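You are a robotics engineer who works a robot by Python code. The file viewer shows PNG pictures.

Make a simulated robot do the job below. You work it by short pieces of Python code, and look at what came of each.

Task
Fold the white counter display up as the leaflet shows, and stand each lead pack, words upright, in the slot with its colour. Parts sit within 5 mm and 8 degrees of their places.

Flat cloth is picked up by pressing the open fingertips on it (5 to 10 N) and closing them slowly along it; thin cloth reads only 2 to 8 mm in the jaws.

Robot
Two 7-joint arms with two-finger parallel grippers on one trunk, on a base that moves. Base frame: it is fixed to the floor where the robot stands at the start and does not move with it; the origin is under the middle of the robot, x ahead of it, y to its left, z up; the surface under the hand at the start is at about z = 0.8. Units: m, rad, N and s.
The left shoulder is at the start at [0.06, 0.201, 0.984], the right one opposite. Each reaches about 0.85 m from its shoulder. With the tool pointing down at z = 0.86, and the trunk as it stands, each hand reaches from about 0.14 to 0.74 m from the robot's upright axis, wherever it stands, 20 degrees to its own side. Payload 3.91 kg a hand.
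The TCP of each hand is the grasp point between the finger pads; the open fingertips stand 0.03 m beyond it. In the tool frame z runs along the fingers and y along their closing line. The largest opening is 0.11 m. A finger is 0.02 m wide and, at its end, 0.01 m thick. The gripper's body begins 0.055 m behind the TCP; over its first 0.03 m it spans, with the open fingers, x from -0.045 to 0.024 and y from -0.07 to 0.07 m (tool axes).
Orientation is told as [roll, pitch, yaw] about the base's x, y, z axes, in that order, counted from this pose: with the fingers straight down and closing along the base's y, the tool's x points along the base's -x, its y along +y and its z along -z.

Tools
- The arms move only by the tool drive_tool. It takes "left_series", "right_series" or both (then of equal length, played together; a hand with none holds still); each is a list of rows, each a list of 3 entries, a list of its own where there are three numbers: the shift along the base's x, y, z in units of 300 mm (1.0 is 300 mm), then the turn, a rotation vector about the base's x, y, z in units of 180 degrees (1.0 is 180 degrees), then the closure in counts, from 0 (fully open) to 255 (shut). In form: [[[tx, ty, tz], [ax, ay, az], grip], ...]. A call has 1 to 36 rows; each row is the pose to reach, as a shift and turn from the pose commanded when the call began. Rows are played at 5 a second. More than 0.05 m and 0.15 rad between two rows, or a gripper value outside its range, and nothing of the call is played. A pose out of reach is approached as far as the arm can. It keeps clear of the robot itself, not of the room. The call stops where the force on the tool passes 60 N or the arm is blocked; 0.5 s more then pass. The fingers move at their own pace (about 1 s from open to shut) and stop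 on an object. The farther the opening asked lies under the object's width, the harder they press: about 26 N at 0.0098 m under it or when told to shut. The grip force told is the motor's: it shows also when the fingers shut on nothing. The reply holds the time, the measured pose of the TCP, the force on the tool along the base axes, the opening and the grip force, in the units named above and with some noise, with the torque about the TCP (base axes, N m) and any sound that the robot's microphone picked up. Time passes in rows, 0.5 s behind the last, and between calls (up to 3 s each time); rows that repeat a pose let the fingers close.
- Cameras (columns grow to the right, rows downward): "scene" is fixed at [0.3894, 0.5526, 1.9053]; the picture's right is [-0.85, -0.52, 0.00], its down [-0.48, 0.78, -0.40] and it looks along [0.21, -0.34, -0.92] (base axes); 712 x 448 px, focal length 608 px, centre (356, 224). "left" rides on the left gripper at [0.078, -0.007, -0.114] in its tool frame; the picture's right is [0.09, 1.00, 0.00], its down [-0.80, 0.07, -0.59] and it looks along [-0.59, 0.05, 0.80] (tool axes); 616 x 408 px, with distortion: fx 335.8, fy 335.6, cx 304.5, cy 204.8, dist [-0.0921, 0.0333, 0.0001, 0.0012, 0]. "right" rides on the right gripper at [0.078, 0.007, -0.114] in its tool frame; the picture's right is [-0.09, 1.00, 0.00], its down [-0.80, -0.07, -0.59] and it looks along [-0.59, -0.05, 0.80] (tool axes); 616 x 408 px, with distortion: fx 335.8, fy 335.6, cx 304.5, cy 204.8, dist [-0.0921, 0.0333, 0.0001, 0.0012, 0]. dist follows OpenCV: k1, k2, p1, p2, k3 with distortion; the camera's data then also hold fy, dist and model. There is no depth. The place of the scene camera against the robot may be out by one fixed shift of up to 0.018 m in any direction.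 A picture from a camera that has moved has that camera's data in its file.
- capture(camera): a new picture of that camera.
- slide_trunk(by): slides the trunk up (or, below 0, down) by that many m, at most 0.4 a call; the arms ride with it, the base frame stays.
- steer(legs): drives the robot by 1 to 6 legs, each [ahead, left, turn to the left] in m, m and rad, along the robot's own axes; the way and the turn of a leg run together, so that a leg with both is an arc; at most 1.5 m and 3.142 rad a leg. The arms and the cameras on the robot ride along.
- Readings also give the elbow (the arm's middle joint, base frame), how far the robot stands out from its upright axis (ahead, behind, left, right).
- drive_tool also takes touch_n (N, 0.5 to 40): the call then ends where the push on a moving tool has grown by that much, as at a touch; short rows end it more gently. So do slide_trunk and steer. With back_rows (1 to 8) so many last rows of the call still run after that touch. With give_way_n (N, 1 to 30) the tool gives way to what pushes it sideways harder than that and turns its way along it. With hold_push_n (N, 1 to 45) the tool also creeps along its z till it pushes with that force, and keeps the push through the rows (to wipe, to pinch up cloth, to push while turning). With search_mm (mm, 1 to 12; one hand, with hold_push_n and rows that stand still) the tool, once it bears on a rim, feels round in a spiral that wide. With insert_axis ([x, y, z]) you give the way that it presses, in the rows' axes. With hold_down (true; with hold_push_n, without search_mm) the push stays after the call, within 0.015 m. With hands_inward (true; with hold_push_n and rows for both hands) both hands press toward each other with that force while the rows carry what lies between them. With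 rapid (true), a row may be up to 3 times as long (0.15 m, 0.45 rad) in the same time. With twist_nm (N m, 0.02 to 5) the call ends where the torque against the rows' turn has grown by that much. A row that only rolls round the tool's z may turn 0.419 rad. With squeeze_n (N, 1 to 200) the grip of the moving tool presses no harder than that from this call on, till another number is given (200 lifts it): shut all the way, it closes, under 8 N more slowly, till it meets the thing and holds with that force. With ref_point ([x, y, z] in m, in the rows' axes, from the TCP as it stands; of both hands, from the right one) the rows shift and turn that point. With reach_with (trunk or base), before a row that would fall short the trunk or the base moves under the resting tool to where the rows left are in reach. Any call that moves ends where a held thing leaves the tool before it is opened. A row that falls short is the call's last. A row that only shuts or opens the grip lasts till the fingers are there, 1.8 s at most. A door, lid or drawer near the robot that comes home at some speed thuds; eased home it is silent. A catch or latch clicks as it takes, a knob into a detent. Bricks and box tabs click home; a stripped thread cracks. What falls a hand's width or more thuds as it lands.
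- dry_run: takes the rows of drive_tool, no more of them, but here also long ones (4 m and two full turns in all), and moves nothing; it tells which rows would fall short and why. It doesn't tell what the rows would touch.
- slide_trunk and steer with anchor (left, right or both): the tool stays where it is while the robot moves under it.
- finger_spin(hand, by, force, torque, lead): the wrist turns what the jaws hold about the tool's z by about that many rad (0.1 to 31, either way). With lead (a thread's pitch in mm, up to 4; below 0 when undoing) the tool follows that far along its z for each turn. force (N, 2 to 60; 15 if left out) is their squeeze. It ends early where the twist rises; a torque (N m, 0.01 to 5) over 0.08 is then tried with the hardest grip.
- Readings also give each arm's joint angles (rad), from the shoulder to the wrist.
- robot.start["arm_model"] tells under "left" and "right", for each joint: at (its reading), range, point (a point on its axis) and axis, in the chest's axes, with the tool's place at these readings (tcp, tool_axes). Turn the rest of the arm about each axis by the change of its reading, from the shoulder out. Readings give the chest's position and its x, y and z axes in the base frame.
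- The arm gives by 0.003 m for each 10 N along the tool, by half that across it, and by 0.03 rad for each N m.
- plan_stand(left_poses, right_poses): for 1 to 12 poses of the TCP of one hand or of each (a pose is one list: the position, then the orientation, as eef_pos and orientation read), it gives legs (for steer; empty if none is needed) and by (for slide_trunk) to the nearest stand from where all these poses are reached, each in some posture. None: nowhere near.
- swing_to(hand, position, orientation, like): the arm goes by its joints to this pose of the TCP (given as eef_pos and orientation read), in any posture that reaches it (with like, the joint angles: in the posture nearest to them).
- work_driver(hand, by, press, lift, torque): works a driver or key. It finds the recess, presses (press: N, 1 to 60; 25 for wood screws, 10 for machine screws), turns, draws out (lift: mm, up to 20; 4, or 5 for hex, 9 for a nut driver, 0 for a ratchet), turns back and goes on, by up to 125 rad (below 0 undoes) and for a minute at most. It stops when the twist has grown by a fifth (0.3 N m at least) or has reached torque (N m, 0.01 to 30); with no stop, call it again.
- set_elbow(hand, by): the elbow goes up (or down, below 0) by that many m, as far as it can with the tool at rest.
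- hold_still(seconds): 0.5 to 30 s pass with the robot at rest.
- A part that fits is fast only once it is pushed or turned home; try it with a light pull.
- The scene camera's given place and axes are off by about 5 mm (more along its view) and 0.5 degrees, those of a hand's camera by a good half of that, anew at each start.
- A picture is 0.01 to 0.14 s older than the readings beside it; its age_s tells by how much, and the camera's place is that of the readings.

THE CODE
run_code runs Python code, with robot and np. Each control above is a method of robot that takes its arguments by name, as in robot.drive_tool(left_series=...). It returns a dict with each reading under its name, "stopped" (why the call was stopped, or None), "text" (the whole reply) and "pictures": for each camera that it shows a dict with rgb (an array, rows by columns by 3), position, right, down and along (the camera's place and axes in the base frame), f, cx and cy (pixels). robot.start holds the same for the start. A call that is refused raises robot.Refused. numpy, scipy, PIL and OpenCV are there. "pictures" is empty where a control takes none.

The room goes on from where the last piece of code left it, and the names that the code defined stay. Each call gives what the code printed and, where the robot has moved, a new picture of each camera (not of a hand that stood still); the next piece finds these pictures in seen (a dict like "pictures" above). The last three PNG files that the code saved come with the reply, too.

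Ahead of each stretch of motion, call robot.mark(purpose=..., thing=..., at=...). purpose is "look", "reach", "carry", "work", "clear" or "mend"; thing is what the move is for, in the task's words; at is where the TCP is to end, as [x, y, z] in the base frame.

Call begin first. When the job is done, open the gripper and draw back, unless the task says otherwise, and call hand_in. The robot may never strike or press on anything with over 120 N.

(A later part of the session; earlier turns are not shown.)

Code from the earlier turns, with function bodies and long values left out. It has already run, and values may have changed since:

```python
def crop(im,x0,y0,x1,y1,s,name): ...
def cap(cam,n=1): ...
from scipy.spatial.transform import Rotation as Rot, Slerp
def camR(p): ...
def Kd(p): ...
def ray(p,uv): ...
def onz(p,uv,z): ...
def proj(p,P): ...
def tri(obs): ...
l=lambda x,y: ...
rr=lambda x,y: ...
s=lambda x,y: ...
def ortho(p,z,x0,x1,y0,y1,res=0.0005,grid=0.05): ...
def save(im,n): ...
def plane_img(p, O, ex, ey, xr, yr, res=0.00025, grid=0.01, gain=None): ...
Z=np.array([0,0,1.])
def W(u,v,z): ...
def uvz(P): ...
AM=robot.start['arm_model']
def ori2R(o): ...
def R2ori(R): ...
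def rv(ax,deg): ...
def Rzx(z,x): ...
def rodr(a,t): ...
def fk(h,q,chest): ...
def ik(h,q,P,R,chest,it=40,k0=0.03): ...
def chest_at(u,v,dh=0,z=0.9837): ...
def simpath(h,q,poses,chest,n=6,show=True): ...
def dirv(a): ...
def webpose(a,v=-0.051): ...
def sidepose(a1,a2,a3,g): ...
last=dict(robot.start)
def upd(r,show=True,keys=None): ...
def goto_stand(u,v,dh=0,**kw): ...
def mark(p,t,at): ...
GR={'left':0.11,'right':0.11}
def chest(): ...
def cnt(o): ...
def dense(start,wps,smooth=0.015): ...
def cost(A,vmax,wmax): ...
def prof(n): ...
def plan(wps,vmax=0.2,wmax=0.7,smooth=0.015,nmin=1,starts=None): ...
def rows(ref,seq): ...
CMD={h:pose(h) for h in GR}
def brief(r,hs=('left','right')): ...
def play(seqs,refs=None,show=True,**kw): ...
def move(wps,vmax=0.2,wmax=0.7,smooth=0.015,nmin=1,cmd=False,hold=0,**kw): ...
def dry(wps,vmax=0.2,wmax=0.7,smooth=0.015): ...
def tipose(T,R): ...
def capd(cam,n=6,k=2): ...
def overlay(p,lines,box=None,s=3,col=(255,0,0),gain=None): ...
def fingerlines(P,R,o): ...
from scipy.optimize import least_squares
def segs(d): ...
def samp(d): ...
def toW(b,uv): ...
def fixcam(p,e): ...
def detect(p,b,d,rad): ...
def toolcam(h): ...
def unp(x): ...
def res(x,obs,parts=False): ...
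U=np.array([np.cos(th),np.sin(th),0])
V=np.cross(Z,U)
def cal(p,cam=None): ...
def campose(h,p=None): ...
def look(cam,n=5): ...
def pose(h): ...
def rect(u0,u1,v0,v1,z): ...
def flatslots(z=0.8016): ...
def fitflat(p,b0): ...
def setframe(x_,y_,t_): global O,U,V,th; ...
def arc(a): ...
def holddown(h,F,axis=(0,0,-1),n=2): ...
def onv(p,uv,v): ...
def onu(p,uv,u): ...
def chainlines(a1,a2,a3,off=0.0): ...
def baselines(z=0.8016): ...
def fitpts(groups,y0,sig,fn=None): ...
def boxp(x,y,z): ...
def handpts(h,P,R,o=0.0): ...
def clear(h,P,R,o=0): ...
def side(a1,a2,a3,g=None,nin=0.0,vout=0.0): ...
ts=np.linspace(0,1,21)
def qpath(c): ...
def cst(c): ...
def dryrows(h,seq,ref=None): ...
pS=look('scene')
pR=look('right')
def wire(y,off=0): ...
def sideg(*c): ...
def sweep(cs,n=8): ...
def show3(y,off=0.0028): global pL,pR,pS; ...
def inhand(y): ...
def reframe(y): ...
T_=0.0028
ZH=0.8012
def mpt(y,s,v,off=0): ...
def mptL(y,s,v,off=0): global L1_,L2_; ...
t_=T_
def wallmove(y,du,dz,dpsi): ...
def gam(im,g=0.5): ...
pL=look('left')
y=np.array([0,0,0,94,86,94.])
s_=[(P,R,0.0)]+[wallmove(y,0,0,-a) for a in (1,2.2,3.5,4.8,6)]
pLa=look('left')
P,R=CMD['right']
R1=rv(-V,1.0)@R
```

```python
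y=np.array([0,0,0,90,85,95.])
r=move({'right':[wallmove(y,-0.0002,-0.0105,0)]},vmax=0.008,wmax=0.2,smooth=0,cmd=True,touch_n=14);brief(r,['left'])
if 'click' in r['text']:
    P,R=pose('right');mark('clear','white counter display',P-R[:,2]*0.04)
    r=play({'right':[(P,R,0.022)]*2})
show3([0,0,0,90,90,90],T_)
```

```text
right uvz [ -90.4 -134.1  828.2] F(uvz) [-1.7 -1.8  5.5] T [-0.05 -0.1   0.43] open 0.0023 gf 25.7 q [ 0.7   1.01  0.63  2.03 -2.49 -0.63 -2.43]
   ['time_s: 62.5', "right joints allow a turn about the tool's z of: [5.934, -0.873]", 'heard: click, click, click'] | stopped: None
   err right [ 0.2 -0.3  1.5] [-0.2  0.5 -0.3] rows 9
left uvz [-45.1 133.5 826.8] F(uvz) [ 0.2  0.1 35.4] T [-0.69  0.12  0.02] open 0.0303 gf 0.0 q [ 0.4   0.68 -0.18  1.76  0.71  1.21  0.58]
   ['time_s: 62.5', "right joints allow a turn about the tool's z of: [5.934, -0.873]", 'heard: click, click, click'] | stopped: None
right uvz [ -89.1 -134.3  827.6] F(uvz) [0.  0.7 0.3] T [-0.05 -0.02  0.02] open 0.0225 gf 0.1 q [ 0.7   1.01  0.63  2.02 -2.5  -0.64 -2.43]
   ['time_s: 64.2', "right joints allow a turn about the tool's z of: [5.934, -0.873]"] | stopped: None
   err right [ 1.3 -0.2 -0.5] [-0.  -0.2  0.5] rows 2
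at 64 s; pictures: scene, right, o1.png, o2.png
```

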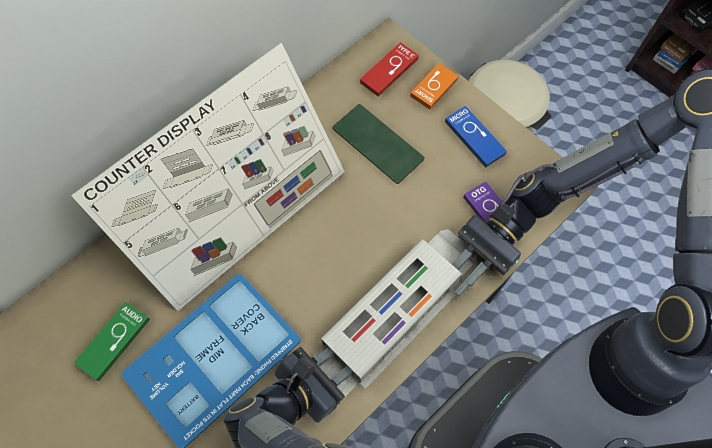

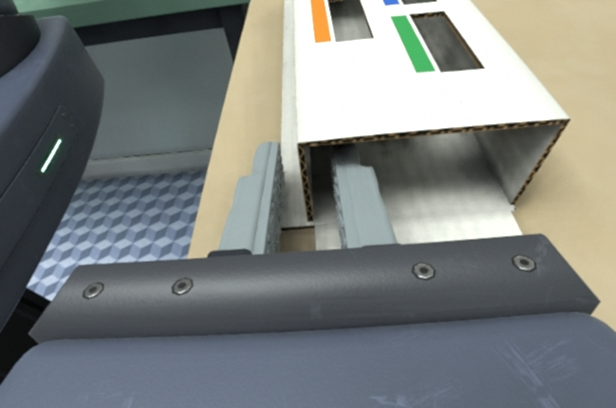

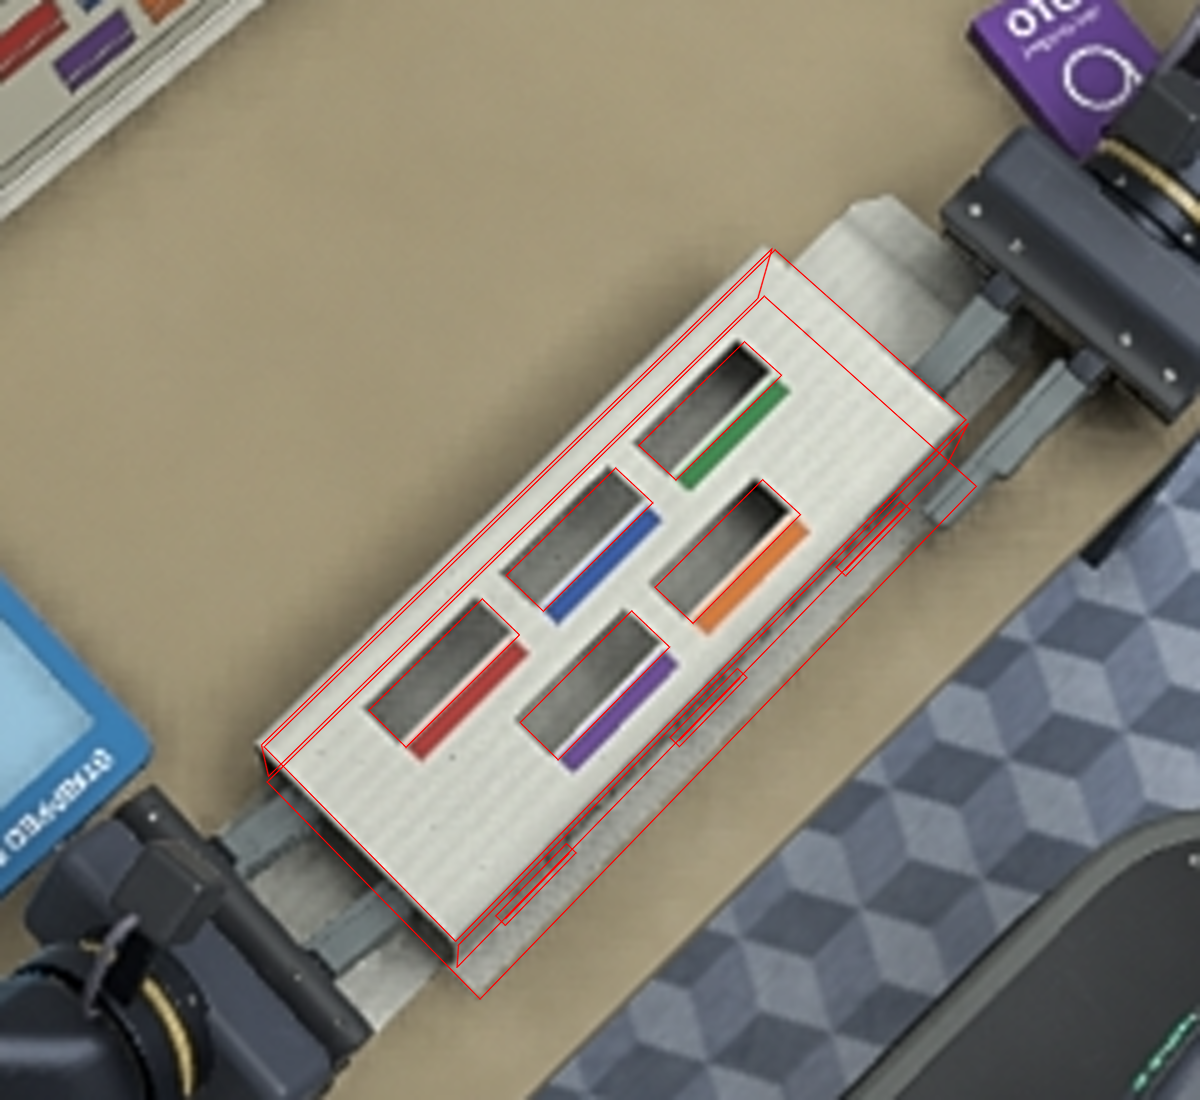

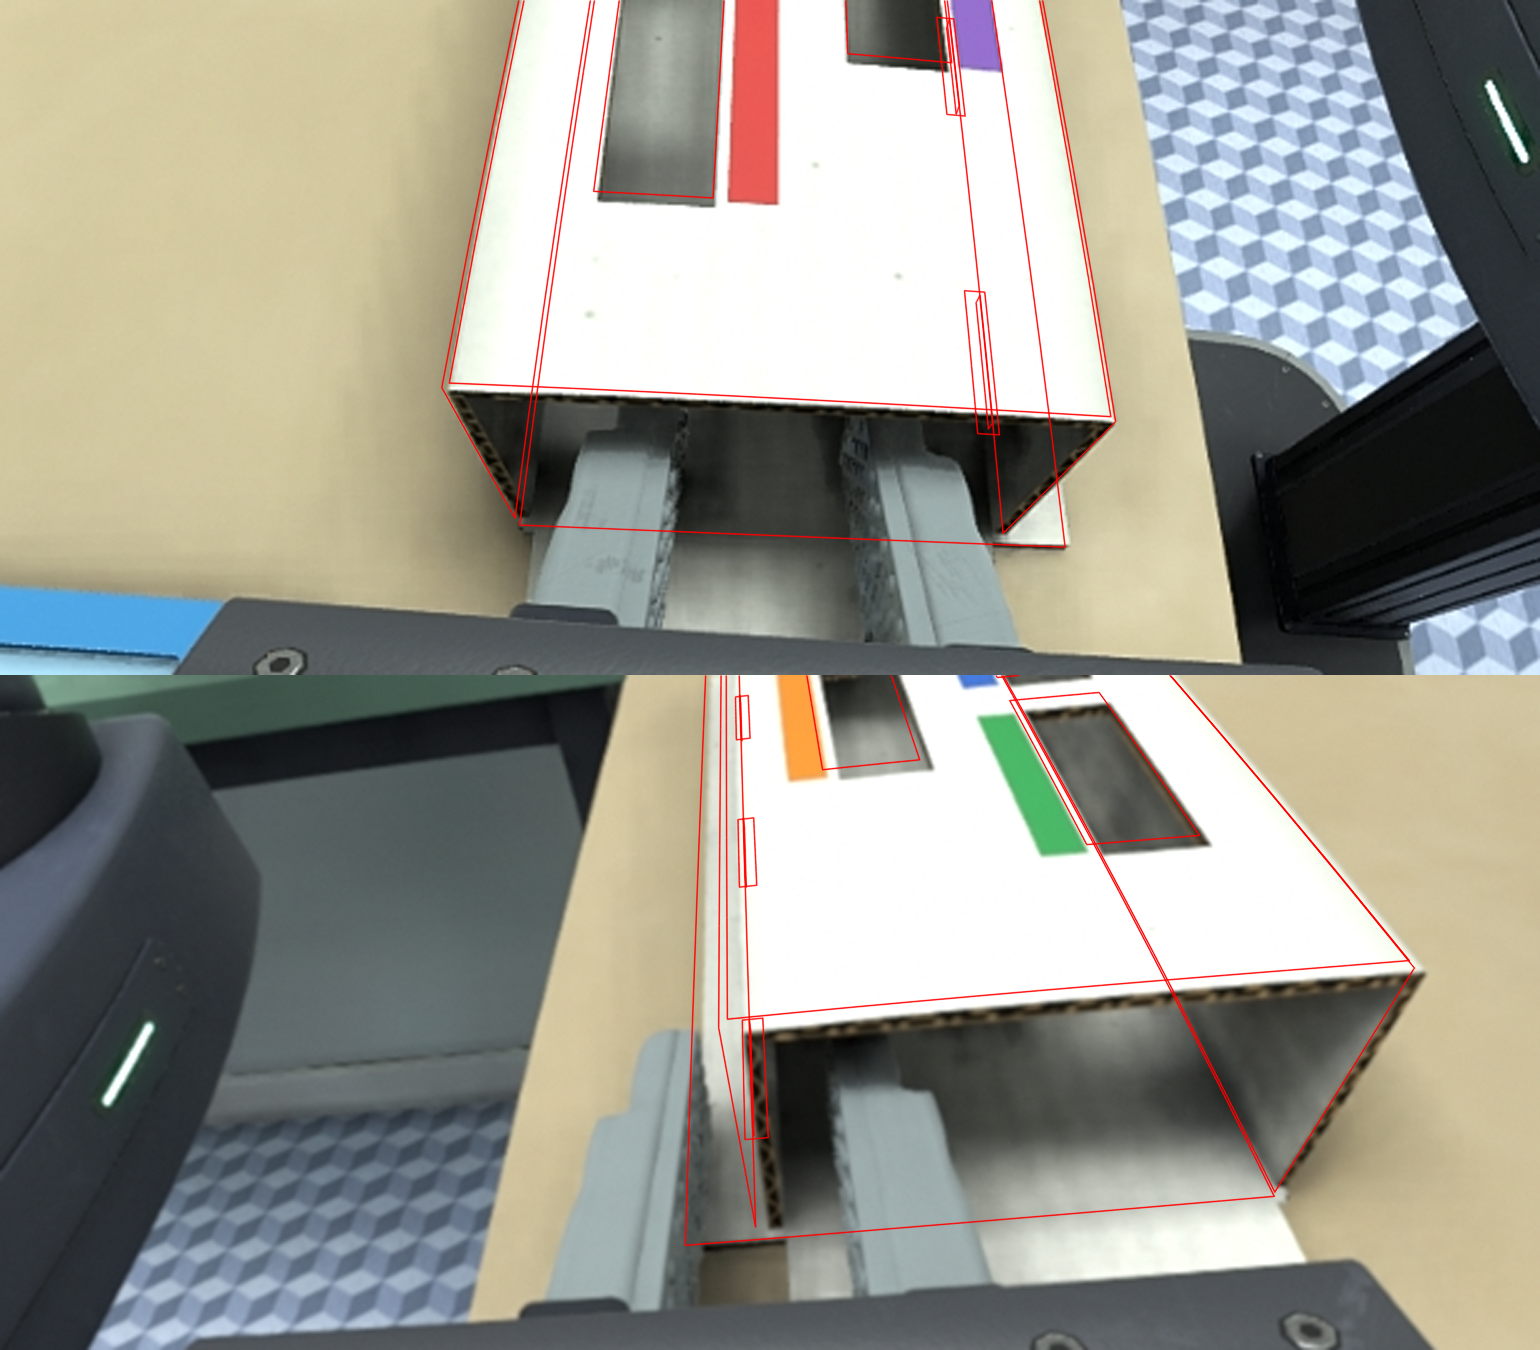

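```python
y=fitpts([(pS,(270,190),5,[(478,1001,-.1077,.1324),(366,708,.0677,.096,t_),(403,744,.086,.096,t_),(738,340,.0677,-.096,t_),(774,373,.086,-.096,t_),(515,719,.1078,.062,t_),(793,511,.1261,-.062,t_),(891,193,-.0105,-.1993),(853,203,-.0015,-.186)]),
(pL,(0,0),2.5,[(597,202,.0677,.096,t_),(716,207,.086,.096,t_),(1070,545,-.1077,.1324),(1116,422,'H3',.1305),(447,391,'H2',.1305),(1006,532,.1929,.1305,t_),(847,63,.1078,.062,t_),(949,71,.1261,.062,t_)]),
(pR,(0,-270),2.5,[(744,1032,'H3',-.1305),(1427,971,'H2',-.1305),(1103,854,.086,-.096,t_),(1211,846,.0677,-.096,t_),(1025,711,.086,-.04,t_),(1108,703,.0677,-.04,t_),(839,779,.1261,-.062,t_),(934,770,.1078,-.062,t_),(786,1239,-.0916,-.1324)])],[0,0,0,90,90,90,.0513,.0931],[.01,.01,3,20,20,20,.001,.001],mptL)
print(y);reframe(y);YB=y.copy();YB[:3]=0
for uv in ((744,1032),(1427,971)): print(onv(pR,np.array(uv)/2.5+[0,-270],-.1305))
for uv in ((1116,422),(447,391)): print(onv(pL,np.array(uv)/2.5,.1305))
VH=0.132;LW=0.047;LT=0.0203;UC=-0.0465
def e2(a): return np.array([np.cos(np.radians(a)),np.sin(np.radians(a))])
def endpose(h,xz,e,camout=None):
    # xz: place of the fingertips' box-side edge (x outward from the end crease, z above it); e: the tool's elevation
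    g=1 if h=='left' else -1;out=g*V;camout=(h=='right') if camout is None else camout
    d3=lambda a:out*e2(a)[0]+Z*e2(a)[1]
    E=W(UC,g*VH,ZH)+out*xz[0]+Z*xz[1];R=Rzx(-d3(e),d3(e-90) if camout else d3(e+90))
    return E+d3(e-90)*0.01+d3(e)*0.03,R
def jpath(h,q0,q1,obst,n=21,c0=None,w=0.3):
    ts=np.linspace(0,1,n);ch=chest()
    def qp(c): return np.array([q0+(q1-q0)*t+4*t*(1-t)*c[:7]+4*t*(1-t)*(2*t-1)*c[7:] for t in ts])
    def cs(c):
        r=[];Ps=[];Rs=[];Q=qp(c);lo,hi=AM[h]['range'].T
        for t,q in zip(ts,Q):
            P,R,_,ps=fk(h,q,ch);Ps.append(P);Rs.append(R);r+=list(obst(t,P,R,ps))
        rr_=Rot.from_matrix(Rs)
        return np.r_[r,8*np.diff(Ps,axis=0).ravel(),1.5*(rr_[1:]*rr_[:-1].inv()).as_rotvec().ravel(),w*c,10*np.maximum(0,np.maximum(Q-hi+.08,lo+.08-Q)).ravel()]
    s=least_squares(cs,np.zeros(14) if c0 is None else c0,max_nfev=40);Q=qp(s.x)
    return Q,[fk(h,q,ch)[:2] for q in Q]
P,R=pose('right');outp=(P-V*0.04+Z*0.005,R)
q0,_,_,_=ik('right',last['right_joint angles'],*outp,chest(),k0=0)
tgt=endpose('right',(LW+LT+0.006,0.014),105)
q1,ep,er,_=ik('right',[0,.5,.3,1.8,-.5,1,-1.1],*tgt,chest());print(q0,q1,ep,er)
def obst(t,P,R,ps):
    pts=uvz(np.vstack(list(handpts('right',P,R,0.04).values())))
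    return [30*max(0,0.806+0.035*np.sin(np.pi*t)**.5-pts[:,2].min()),30*max(0,0.012-np.maximum(pts[:,2]-.87,-0.131-pts[:,1]).min())]
Q,way=jpath('right',q0,q1,obst)
for q,(P,R) in zip(Q,way): print(np.round(q,2),np.round(uvz(P+R[:,2]*.03),3),clear('right',P,R))
r=dryrows('right',[(*w,0.04) for w in way]+[(*endpose('right',*a),0.04) for a in [((.067,0),105),((.047,.013),95),((0,.047),95),((-.005,.06),30)]])
```

```text
scene [[0.3, -0.6], [-0.3, 0.2], [-0.2, 0.4], [-0.2, -0.4], [0.1, -0.4], [0.2, 0.3], [0.2, -0.1], [0.4, 0.7], [-0.0, 0.2]]
left [[0.2, -0.6], [-0.2, -0.2], [-0.3, 0.6], [0.4, -0.4], [-0.6, 0.0], [-0.0, 1.1], [-0.1, -0.2], [0.0, -0.0]]
right [[0.1, -0.4], [1.7, -1.3], [-0.9, 0.4], [0.1, -0.3], [-1.8, -0.1], [0.2, -0.2], [-0.4, 0.7], [-0.2, 0.3], [0.3, 0.9]]
[ 0.0009  0.0008  0.4765 88.8715 91.4133 88.8638  0.051   0.0933]
[-0.0931 -0.1305  0.8512]
[ 0.0024 -0.1305  0.851 ]
[-0.0944  0.1305  0.8525]
[0.0005 0.1305 0.8531]
[ 0.7534  0.9417  0.5908  1.993  -2.5466 -0.7665 -2.4088] [-0.3539  0.7125  0.0846  1.8059 -0.7304  1.0374 -0.6813] 2.482534153247273e-16 1.1596162318710827e-16
[ 0.75  0.94  0.59  1.99 -2.55 -0.77 -2.41] [-0.091 -0.146  0.824] {'fing': 15, 'body': 24, 'bump': 7, 'cam': 118, 'wrist': 39}
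[ 0.73  0.85  0.57  2.04 -2.44 -0.71 -2.33] [-0.083 -0.151  0.834] {'fing': 24, 'body': 33, 'bump': 21, 'cam': 131, 'wrist': 62}
[ 0.69  0.76  0.55  2.09 -2.33 -0.64 -2.24] [-0.075 -0.155  0.842] {'fing': 31, 'body': 41, 'bump': 33, 'cam': 141, 'wrist': 82}
[ 0.65  0.69  0.53  2.13 -2.22 -0.57 -2.16] [-0.067 -0.158  0.848] {'fing': 36, 'body': 48, 'bump': 44, 'cam': 149, 'wrist': 101}
[ 0.61  0.62  0.51  2.17 -2.12 -0.5  -2.07] [-0.059 -0.16   0.852] {'fing': 41, 'body': 55, 'bump': 54, 'cam': 156, 'wrist': 118}
[ 0.55  0.57  0.5   2.2  -2.03 -0.41 -1.97] [-0.052 -0.163  0.855] {'fing': 44, 'body': 61, 'bump': 64, 'cam': 161, 'wrist': 133}
[ 0.5   0.52  0.48  2.22 -1.93 -0.33 -1.88] [-0.046 -0.166  0.857] {'fing': 46, 'body': 67, 'bump': 73, 'cam': 165, 'wrist': 147}
[ 0.43  0.48  0.47  2.24 -1.84 -0.23 -1.79] [-0.041 -0.17   0.859] {'fing': 48, 'body': 72, 'bump': 81, 'cam': 168, 'wrist': 159}
[ 0.37  0.45  0.46  2.25 -1.75 -0.14 -1.69] [-0.036 -0.173  0.86 ] {'fing': 49, 'body': 77, 'bump': 88, 'cam': 170, 'wrist': 170}
[ 0.3   0.42  0.44  2.25 -1.66 -0.04 -1.6 ] [-0.033 -0.177  0.86 ] {'fing': 50, 'body': 82, 'bump': 95, 'cam': 172, 'wrist': 180}
[ 0.23  0.41  0.42  2.25 -1.57  0.06 -1.51] [-0.03  -0.182  0.859] {'fing': 50, 'body': 86, 'bump': 101, 'cam': 173, 'wrist': 188}
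[ 0.16  0.4   0.41  2.24 -1.49  0.16 -1.41] [-0.029 -0.186  0.858] {'fing': 50, 'body': 90, 'bump': 106, 'cam': 174, 'wrist': 195}
[ 0.09  0.41  0.38  2.23 -1.4   0.26 -1.32] [-0.028 -0.19   0.857] {'fing': 49, 'body': 93, 'bump': 111, 'cam': 174, 'wrist': 201}
[ 0.03  0.42  0.36  2.2  -1.32  0.37 -1.23] [-0.029 -0.194  0.854] {'fing': 47, 'body': 96, 'bump': 114, 'cam': 174, 'wrist': 207}
[-0.04  0.43  0.34  2.17 -1.23  0.47 -1.14] [-0.031 -0.198  0.851] {'fing': 45, 'body': 99, 'bump': 117, 'cam': 173, 'wrist': 211}
[-0.1   0.46  0.31  2.13 -1.15  0.57 -1.06] [-0.033 -0.202  0.847] {'fing': 42, 'body': 101, 'bump': 119, 'cam': 172, 'wrist': 213}
[-0.16  0.5   0.27  2.08 -1.07  0.67 -0.97] [-0.036 -0.205  0.843] {'fing': 38, 'body': 103, 'bump': 120, 'cam': 171, 'wrist': 214}
[-0.22  0.54  0.23  2.03 -0.98  0.77 -0.89] [-0.039 -0.208  0.838] {'fing': 34, 'body': 103, 'bump': 119, 'cam': 169, 'wrist': 213}
[-0.27  0.59  0.19  1.96 -0.9   0.86 -0.82] [-0.043 -0.211  0.832] {'fing': 28, 'body': 102, 'bump': 116, 'cam': 167, 'wrist': 210}
[-0.32  0.65  0.14  1.89 -0.82  0.95 -0.75] [-0.045 -0.213  0.825] {'fing': 22, 'body': 99, 'bump': 110, 'cam': 163, 'wrist': 204}
[-0.35  0.71  0.08  1.81 -0.73  1.04 -0.68] [-0.046 -0.215  0.818] {'fing': 15, 'body': 94, 'bump': 102, 'cam': 159, 'wrist': 195}
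25 every row is in reach
at 64 s; pictures: scene
```

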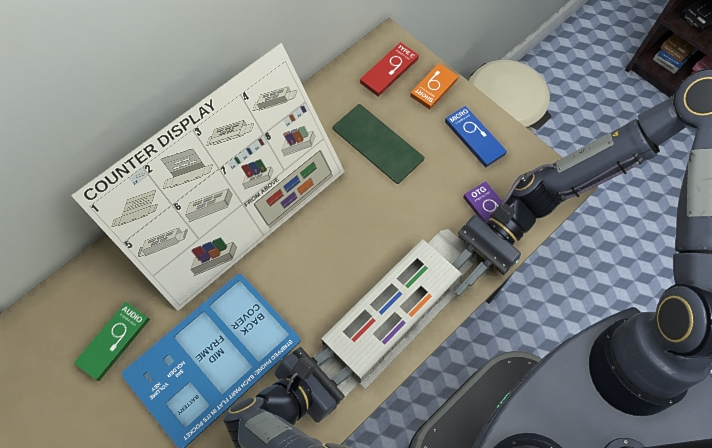

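```python
P,R=pose('right');outp=(P-R[:,2]*0.04+Z*0.006,R)
q0,_,_,_=ik('right',last['right_joint angles'],*outp,chest(),k0=0)
tgt=endpose('right',(LW+LT+0.005,0.007),105)
q1,ep,er,_=ik('right',q1,*tgt,chest())
Q,way=jpath('right',q0,q1,obst)
wp=[(*outp,0.022)]+[(*w,0.022+0.014*t) for w,t in zip(way[1:],ts[1:])]
mark('reach','white counter display',tgt[0])
r=move({'right':wp},vmax=0.12,wmax=0.65,smooth=0.004)
def endwire(h,a,b,off=0.0):
    g=1 if h=='left' else -1
    def pt(s,u):
        xz=s*e2(a)+off*e2(a-90) if s<=LW else LW*e2(a)+(s-LW)*e2(a+b)+off*e2(a+b-90)
        return W(u,g*(VH+xz[0]),ZH+xz[1])
    L=LW+1e-6
    return [[pt(0,-.0015),pt(LW,-.0015),pt(LW,-.0916),pt(0,-.0916),pt(0,-.0015)],[pt(L,-.0015),pt(L+.007,-.0015),pt(L+LT,-.0105),pt(L+LT,-.0826),pt(L+.007,-.0916),pt(L,-.0916)]]
def showend(h,a,b,off=0.0):
    global pS,pH
    pS=look('scene');pH=look(h);ls=endwire(h,a,b,off)+wire(YB,T_)[2:3]
    save(overlay(pH,ls,(60,0,560,270),3),'o1.png');save(overlay(pS,ls,(390,190,520,310) if h=='right' else (270,310,400,430),7),'o2.png')
showend('right',0,0,-0.0004)
```

```text
right uvz [ -46.7 -205.4  837.1] F(uvz) [ 0.5 -0.4 -0.2] T [-0.04  0.01  0.01] open 0.0341 gf 0.0 q [-0.04  0.8   0.51  1.8  -0.97  1.22 -0.49]
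   ['time_s: 70.3', "right joints allow a turn about the tool's z of: [5.061, -2.618]"] | stopped: None
   err right [-0.2  0.8 -2.6] [ 0.1  0.8 -1. ] rows 29
at 70 s; pictures: scene, right, o1.png, o2.png
```

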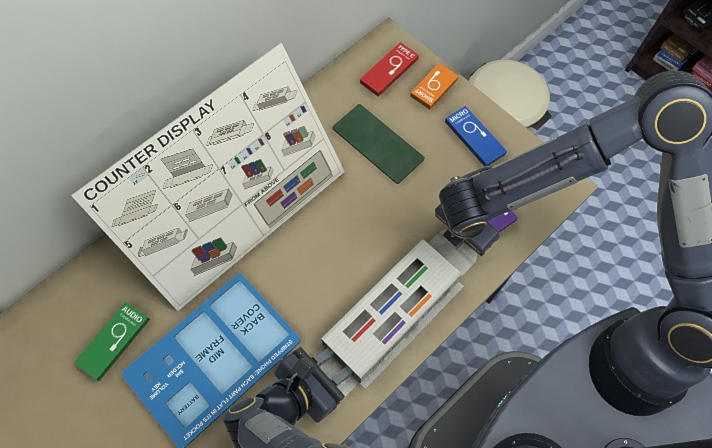

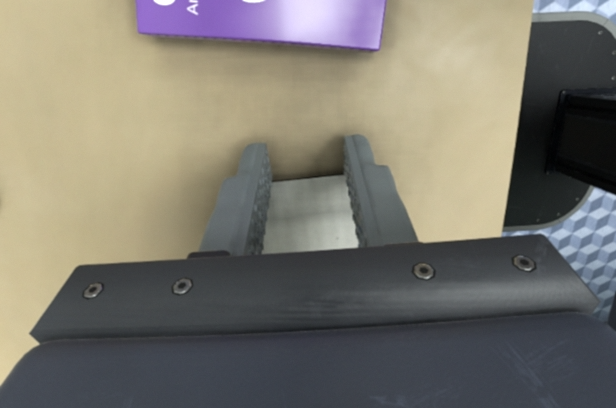

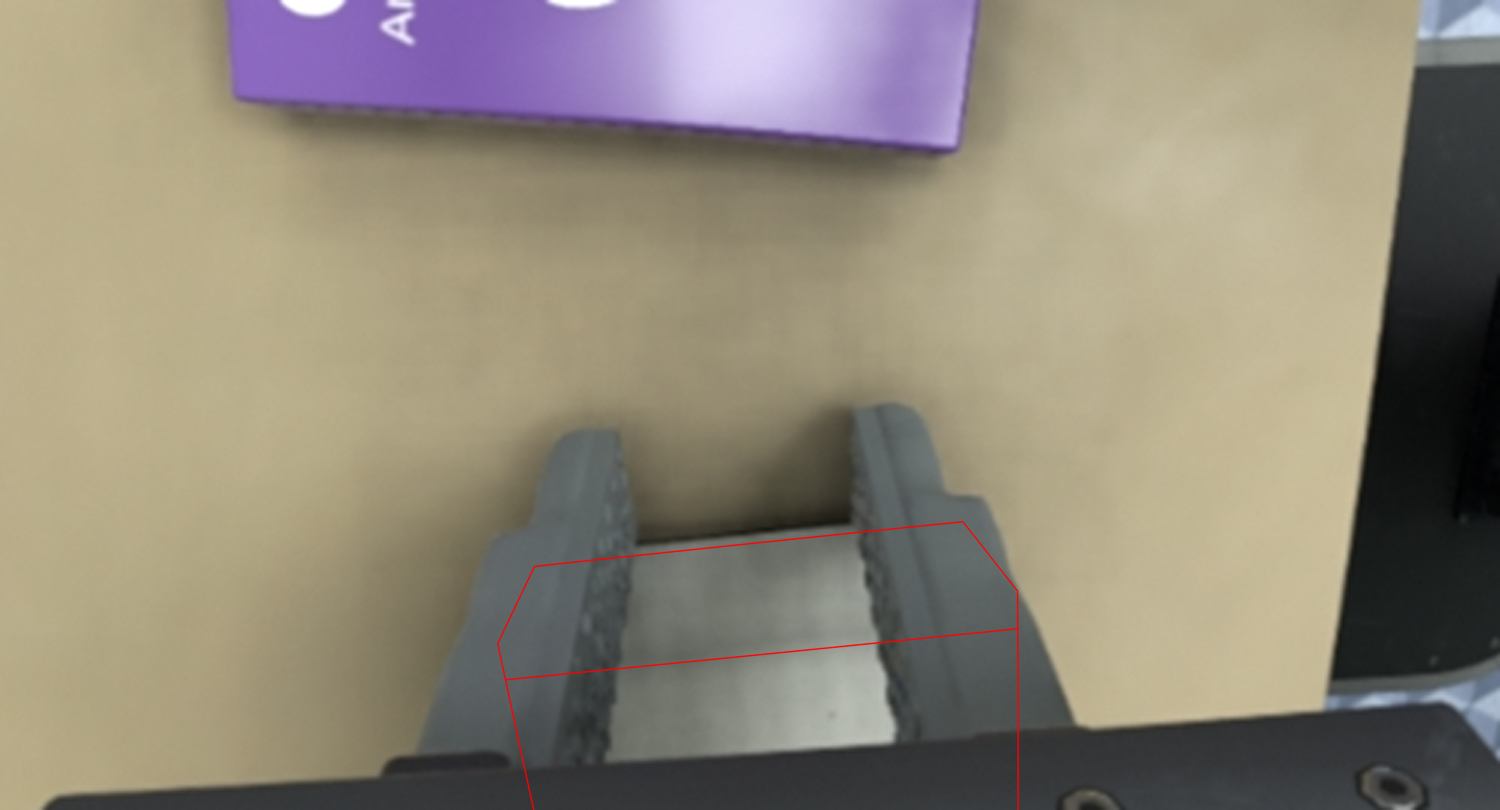

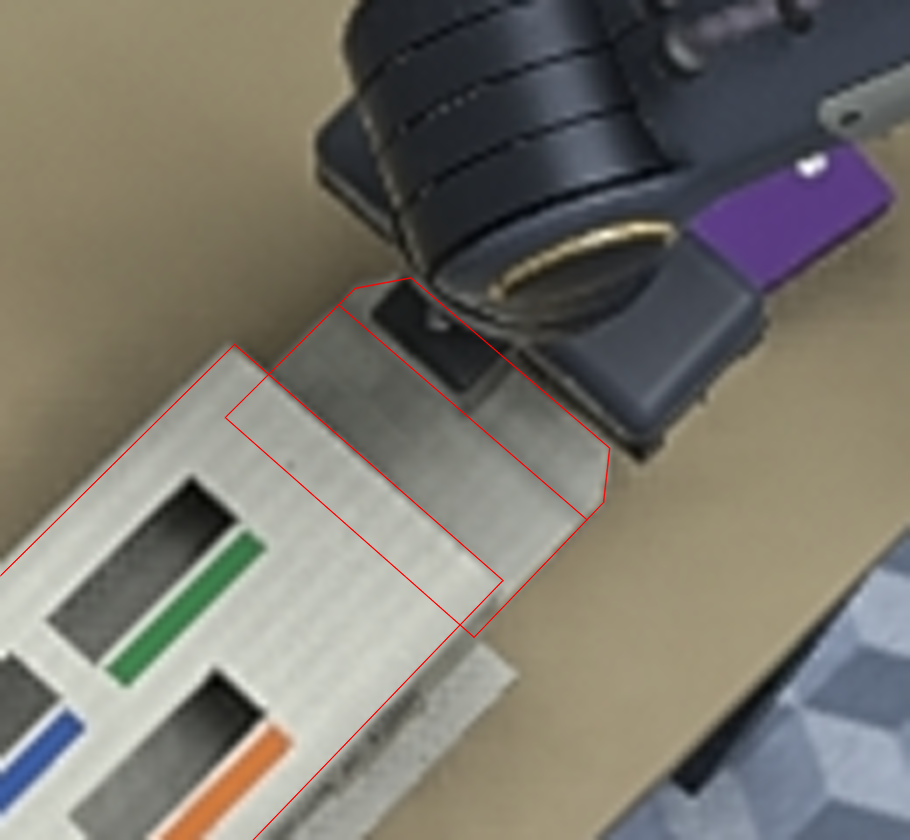

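```python
def edge(h,PR=None,camout=None):
    P,R=PR or pose(h);g=1 if h=='left' else -1;camout=(h=='right') if camout is None else camout
    q=uvz(P+R[:,2]*0.03+R[:,0]*(-0.01 if camout else 0.01));return np.array([g*q[1]-VH,q[2]-ZH])
print(edge('right'))
r=move({'right':[(*endpose('right',(LW+LT+0.005,-0.003),105),None)]},vmax=0.008,smooth=0,touch_n=3)
e0=edge('right');print(e0)
r=move({'right':[(*endpose('right',(LW+LT-0.003,e0[1]+0.0002),105),None)]},vmax=0.006,smooth=0,touch_n=5)
e1=edge('right');print(e1);brief(r,['left'])
showend('right',0,0,-0.0004)
```

```text
[0.0714 0.0044]
right uvz [ -46.7 -206.2  832.5] F(uvz) [-0.  -2.   1.8] T [-0.02  0.01  0.04] open 0.0343 gf 0.0 q [-0.04  0.8   0.5   1.82 -1.    1.19 -0.48]
   ['time_s: 72.5', "right joints allow a turn about the tool's z of: [5.061, -2.618]", "stopped in row 7 (right hand): the force on the tool changed by as much as was asked; the commanded pose now lies on the row's line, as far along as the tool got"] | stopped: stopped in row 7 (right hand): the force on the tool changed by as much as was asked; the commanded pose now lies on the row's line, as far along as the tool got
   err right [-0.2 -0.   2.7] [-0.2 -0.1 -0.1] rows 7
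[ 0.0725 -0.0003]
right uvz [ -46.4 -202.5  831.2] F(uvz) [-1.1 -0.8  0.8] T [-0.01  0.03 -0.01] open 0.0346 gf 0.6 q [-0.05  0.81  0.49  1.81 -1.    1.2  -0.48]
   ['time_s: 74.5', "right joints allow a turn about the tool's z of: [5.061, -2.618]", "stopped in row 7 (right hand): the force on the tool changed by as much as was asked; the commanded pose now lies on the row's line, as far along as the tool got"] | stopped: stopped in row 7 (right hand): the force on the tool changed by as much as was asked; the commanded pose now lies on the row's line, as far along as the tool got
   err right [ 0.1 -4.3 -1.5] [-0.3 -0.  -0.1] rows 9
[ 0.0688 -0.0015]
left uvz [-43.2 132.6 827. ] F(uvz) [-0.  -1.2 37.2] T [-0.75  0.12 -0.05] open 0.0303 gf 0.0 q [ 0.4   0.68 -0.18  1.76  0.71  1.21  0.58]
   ['time_s: 74.5', "right joints allow a turn about the tool's z of: [5.061, -2.618]", "stopped in row 7 (right hand): the force on the tool changed by as much as was asked; the commanded pose now lies on the row's line, as far along as the tool got"] | stopped: stopped in row 7 (right hand): the force on the tool changed by as much as was asked; the commanded pose now lies on the row's line, as far along as the tool got
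at 75 s; pictures: scene, right, o1.png, o2.png
```

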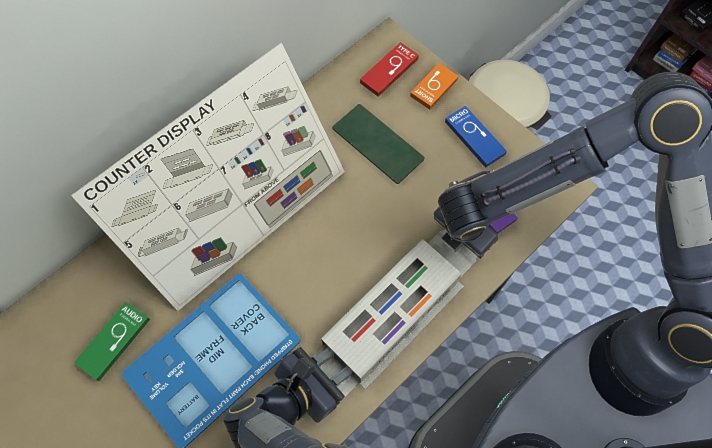

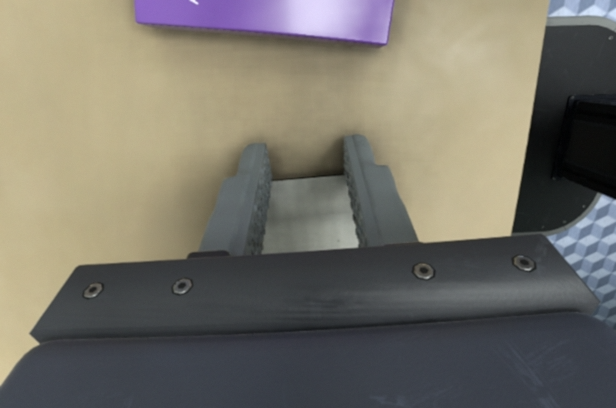

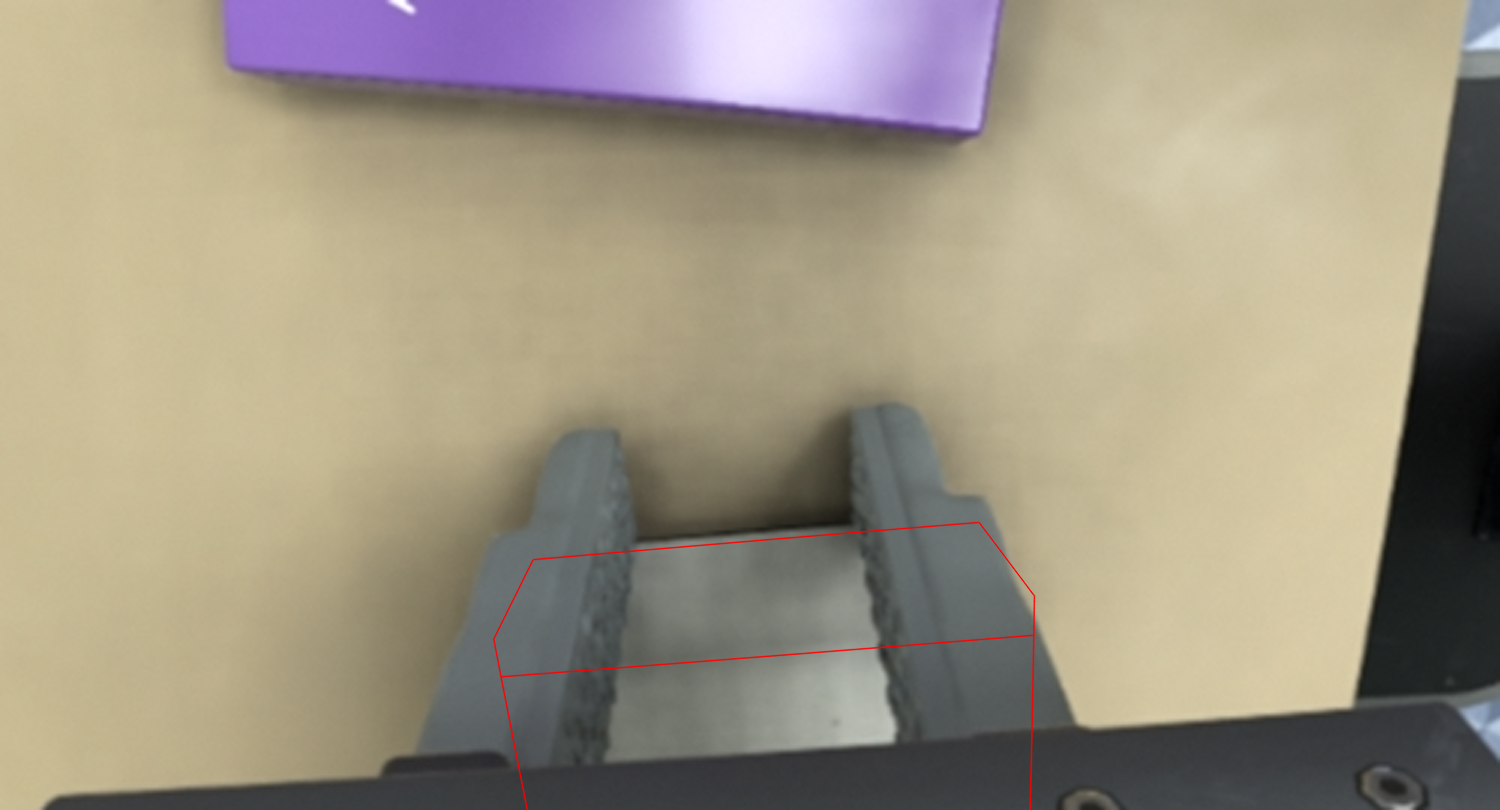

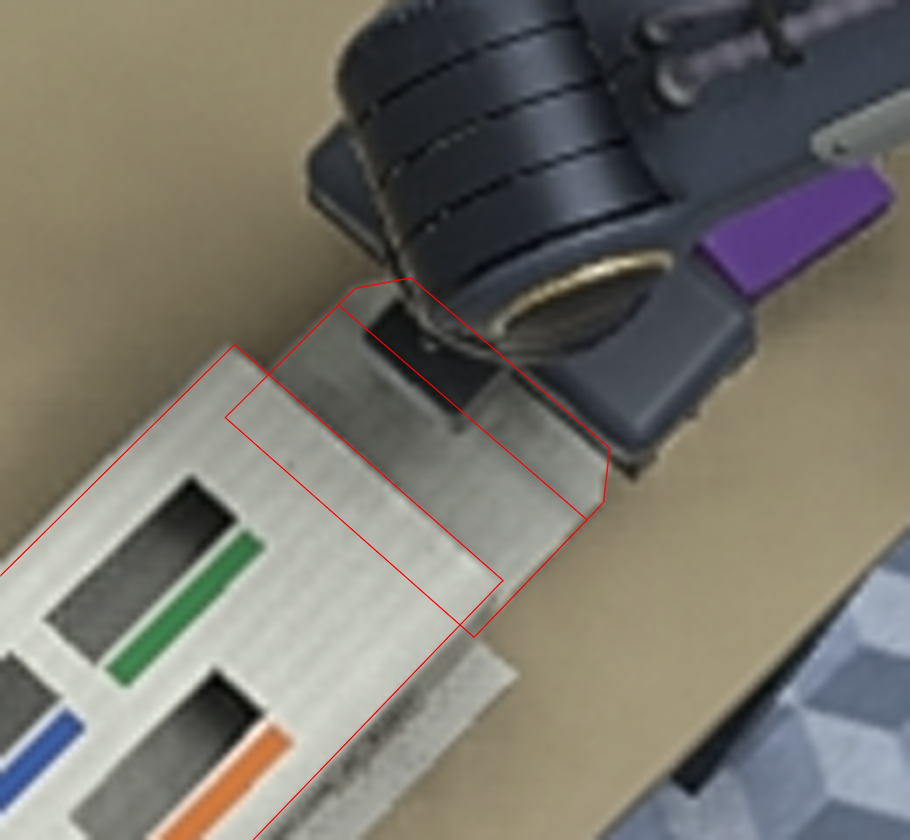

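```python
def tuckarc(root,b,pre):
    if b<=15: return root+(LT-pre)*e2(b)+0.0014*e2(b+90)-0.0028*e2(105)
    return root+(LT-pre)*e2(b)+0.0014*e2(b-90)
rootR=e1-tuckarc(np.zeros(2),0,0);print(rootR)
mark('work','white counter display',endpose('right',tuckarc(rootR,110,0.002),105)[0])
seq=[(*endpose('right',tuckarc(rootR,b,pre),105),GR['right']) for b,pre in [(0,.0012),(0,.0024),(3,.0025),(7,.0025),(12,.0025),(18,.0025),(24,.0025),(30,.0025),(36,.0024),(40,.0023)]]
r=play({'right':seq});brief(r,['left']);print(edge('right'),tuckarc(rootR,40,0))
showend('right',0,40,0.0)
```

```text
[ 0.0478 -0.0002]
right uvz [ -46.6 -200.6  842.9] F(uvz) [  1.4 -10.7   0. ] T [-0.29 -0.04 -0.04] open 0.0345 gf 0.1 q [-0.06  0.79  0.5   1.8  -0.98  1.22 -0.49]
   ['time_s: 76.8', "right joints allow a turn about the tool's z of: [5.061, -2.618]"] | stopped: None
   err right [-0.1 -4.3 -0.1] [-0.3  0.1 -0. ] rows 10
left uvz [-43.1 132.9 827.4] F(uvz) [-0.4  1.  35.7] T [-0.67  0.16 -0.02] open 0.0303 gf 0.0 q [ 0.4   0.68 -0.18  1.76  0.71  1.21  0.58]
   ['time_s: 76.8', "right joints allow a turn about the tool's z of: [5.061, -2.618]"] | stopped: None
[0.0669 0.0102] [0.0642 0.0118]
at 77 s; pictures: scene, right, o1.png, o2.png
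```

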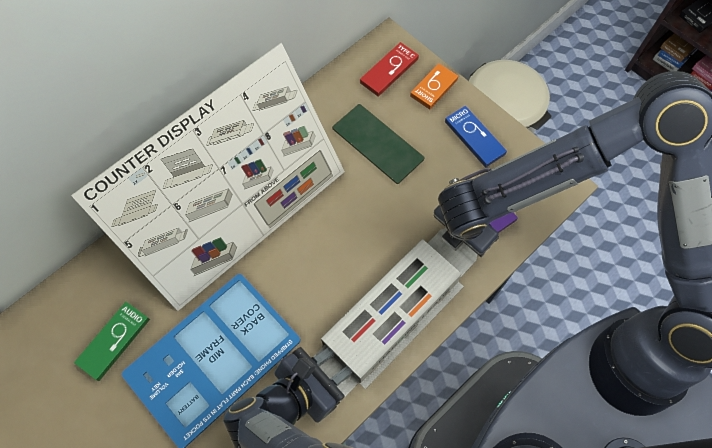

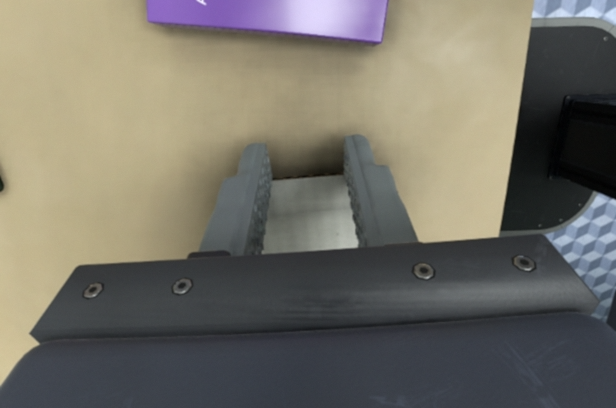

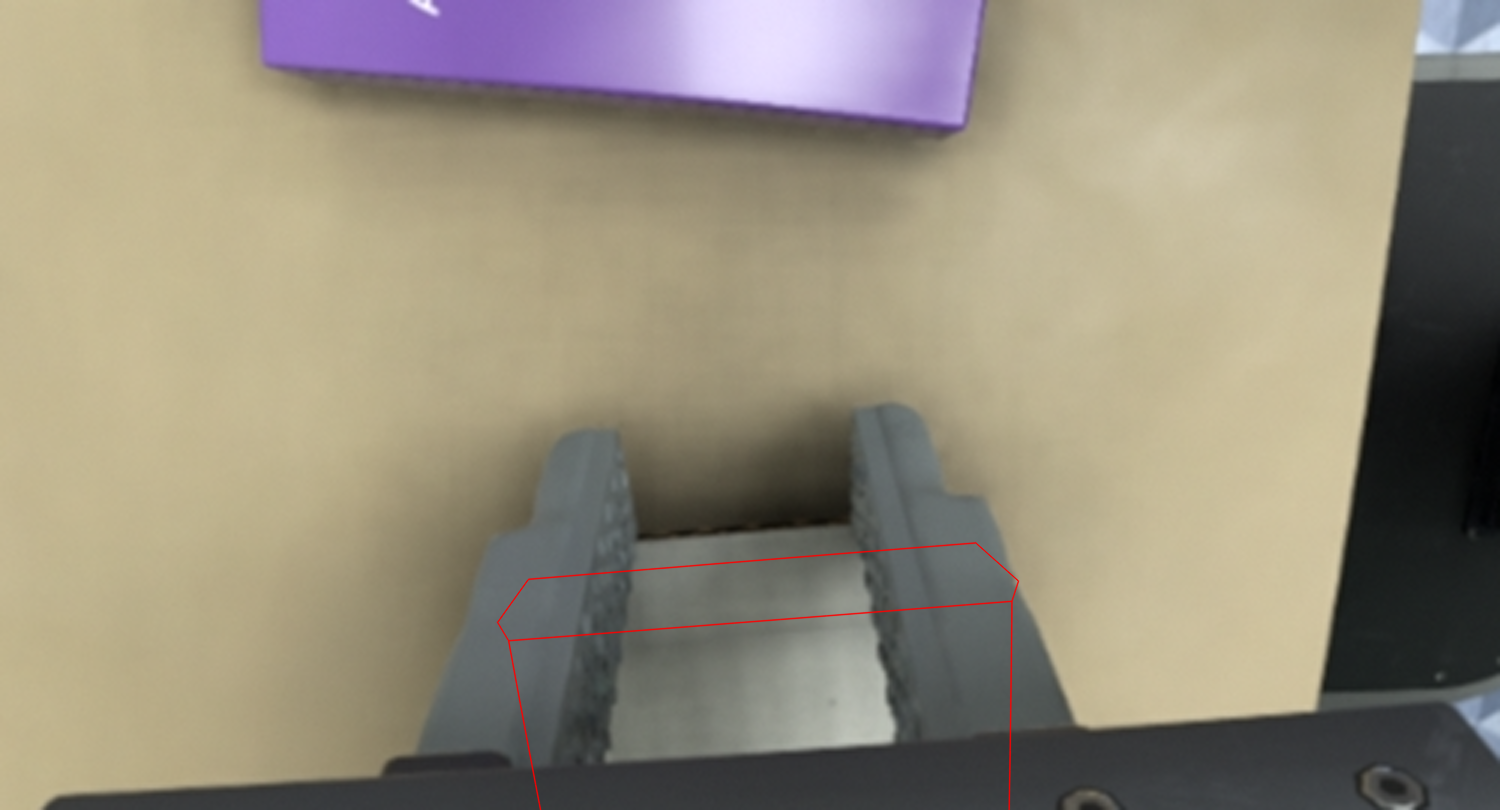

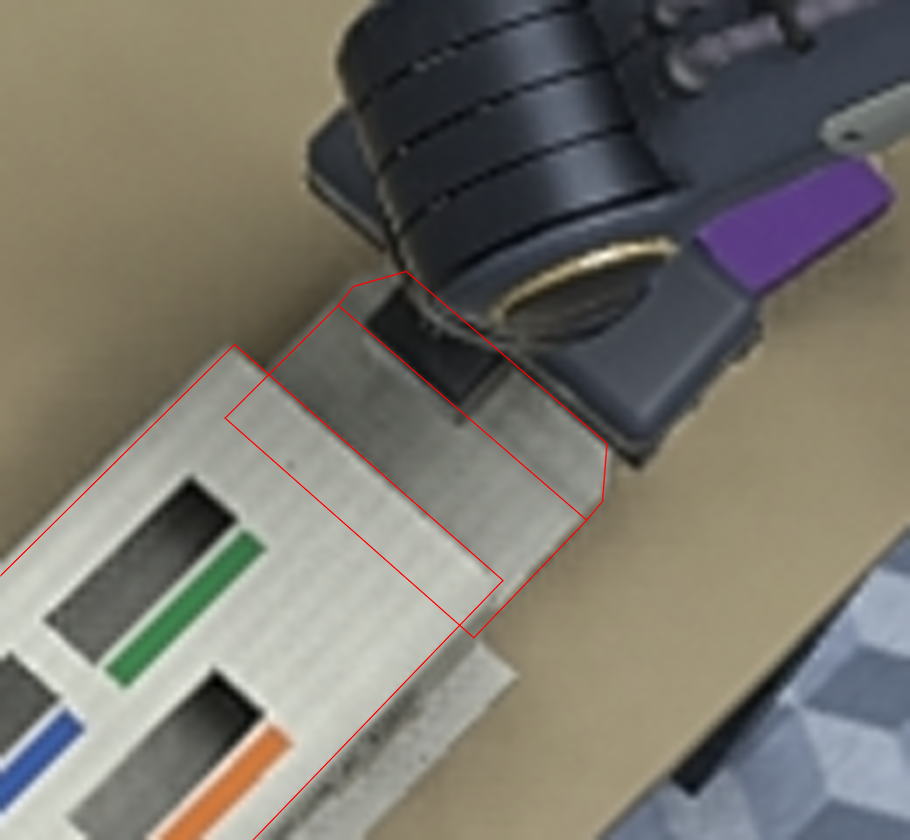

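```python
seq=[(*endpose('right',xz,105),GR['right']) for xz in [(.0615,.0106),(.060,.011),(.0585,.012),(.057,.013),(.0555,.014)]]
r=play({'right':seq},refs=CMD);brief(r,['left']);print(edge('right'),tuckarc(rootR,55,0))
showend('right',0,55,0.0)
```

```text
right uvz [ -46.1 -196.8  845.4] F(uvz) [  0.3 -16.4   2.3] T [-0.44  0.02 -0.03] open 0.0345 gf 0.1 q [-0.08  0.8   0.5   1.79 -0.98  1.24 -0.48]
   ['time_s: 78.1', "right joints allow a turn about the tool's z of: [5.061, -2.618]"] | stopped: None
   err right [ 0.4 -7.4 -1.3] [-0.9 -0.1  0. ] rows 5
left uvz [-43.  132.6 827.4] F(uvz) [-0.6  1.  36.5] T [-0.67  0.14 -0.02] open 0.0303 gf 0.0 q [ 0.4   0.68 -0.18  1.76  0.71  1.21  0.58]
   ['time_s: 78.1', "right joints allow a turn about the tool's z of: [5.061, -2.618]"] | stopped: None
[0.0634 0.0126] [0.0606 0.0156]
at 78 s; pictures: scene, right, o1.png, o2.png
```

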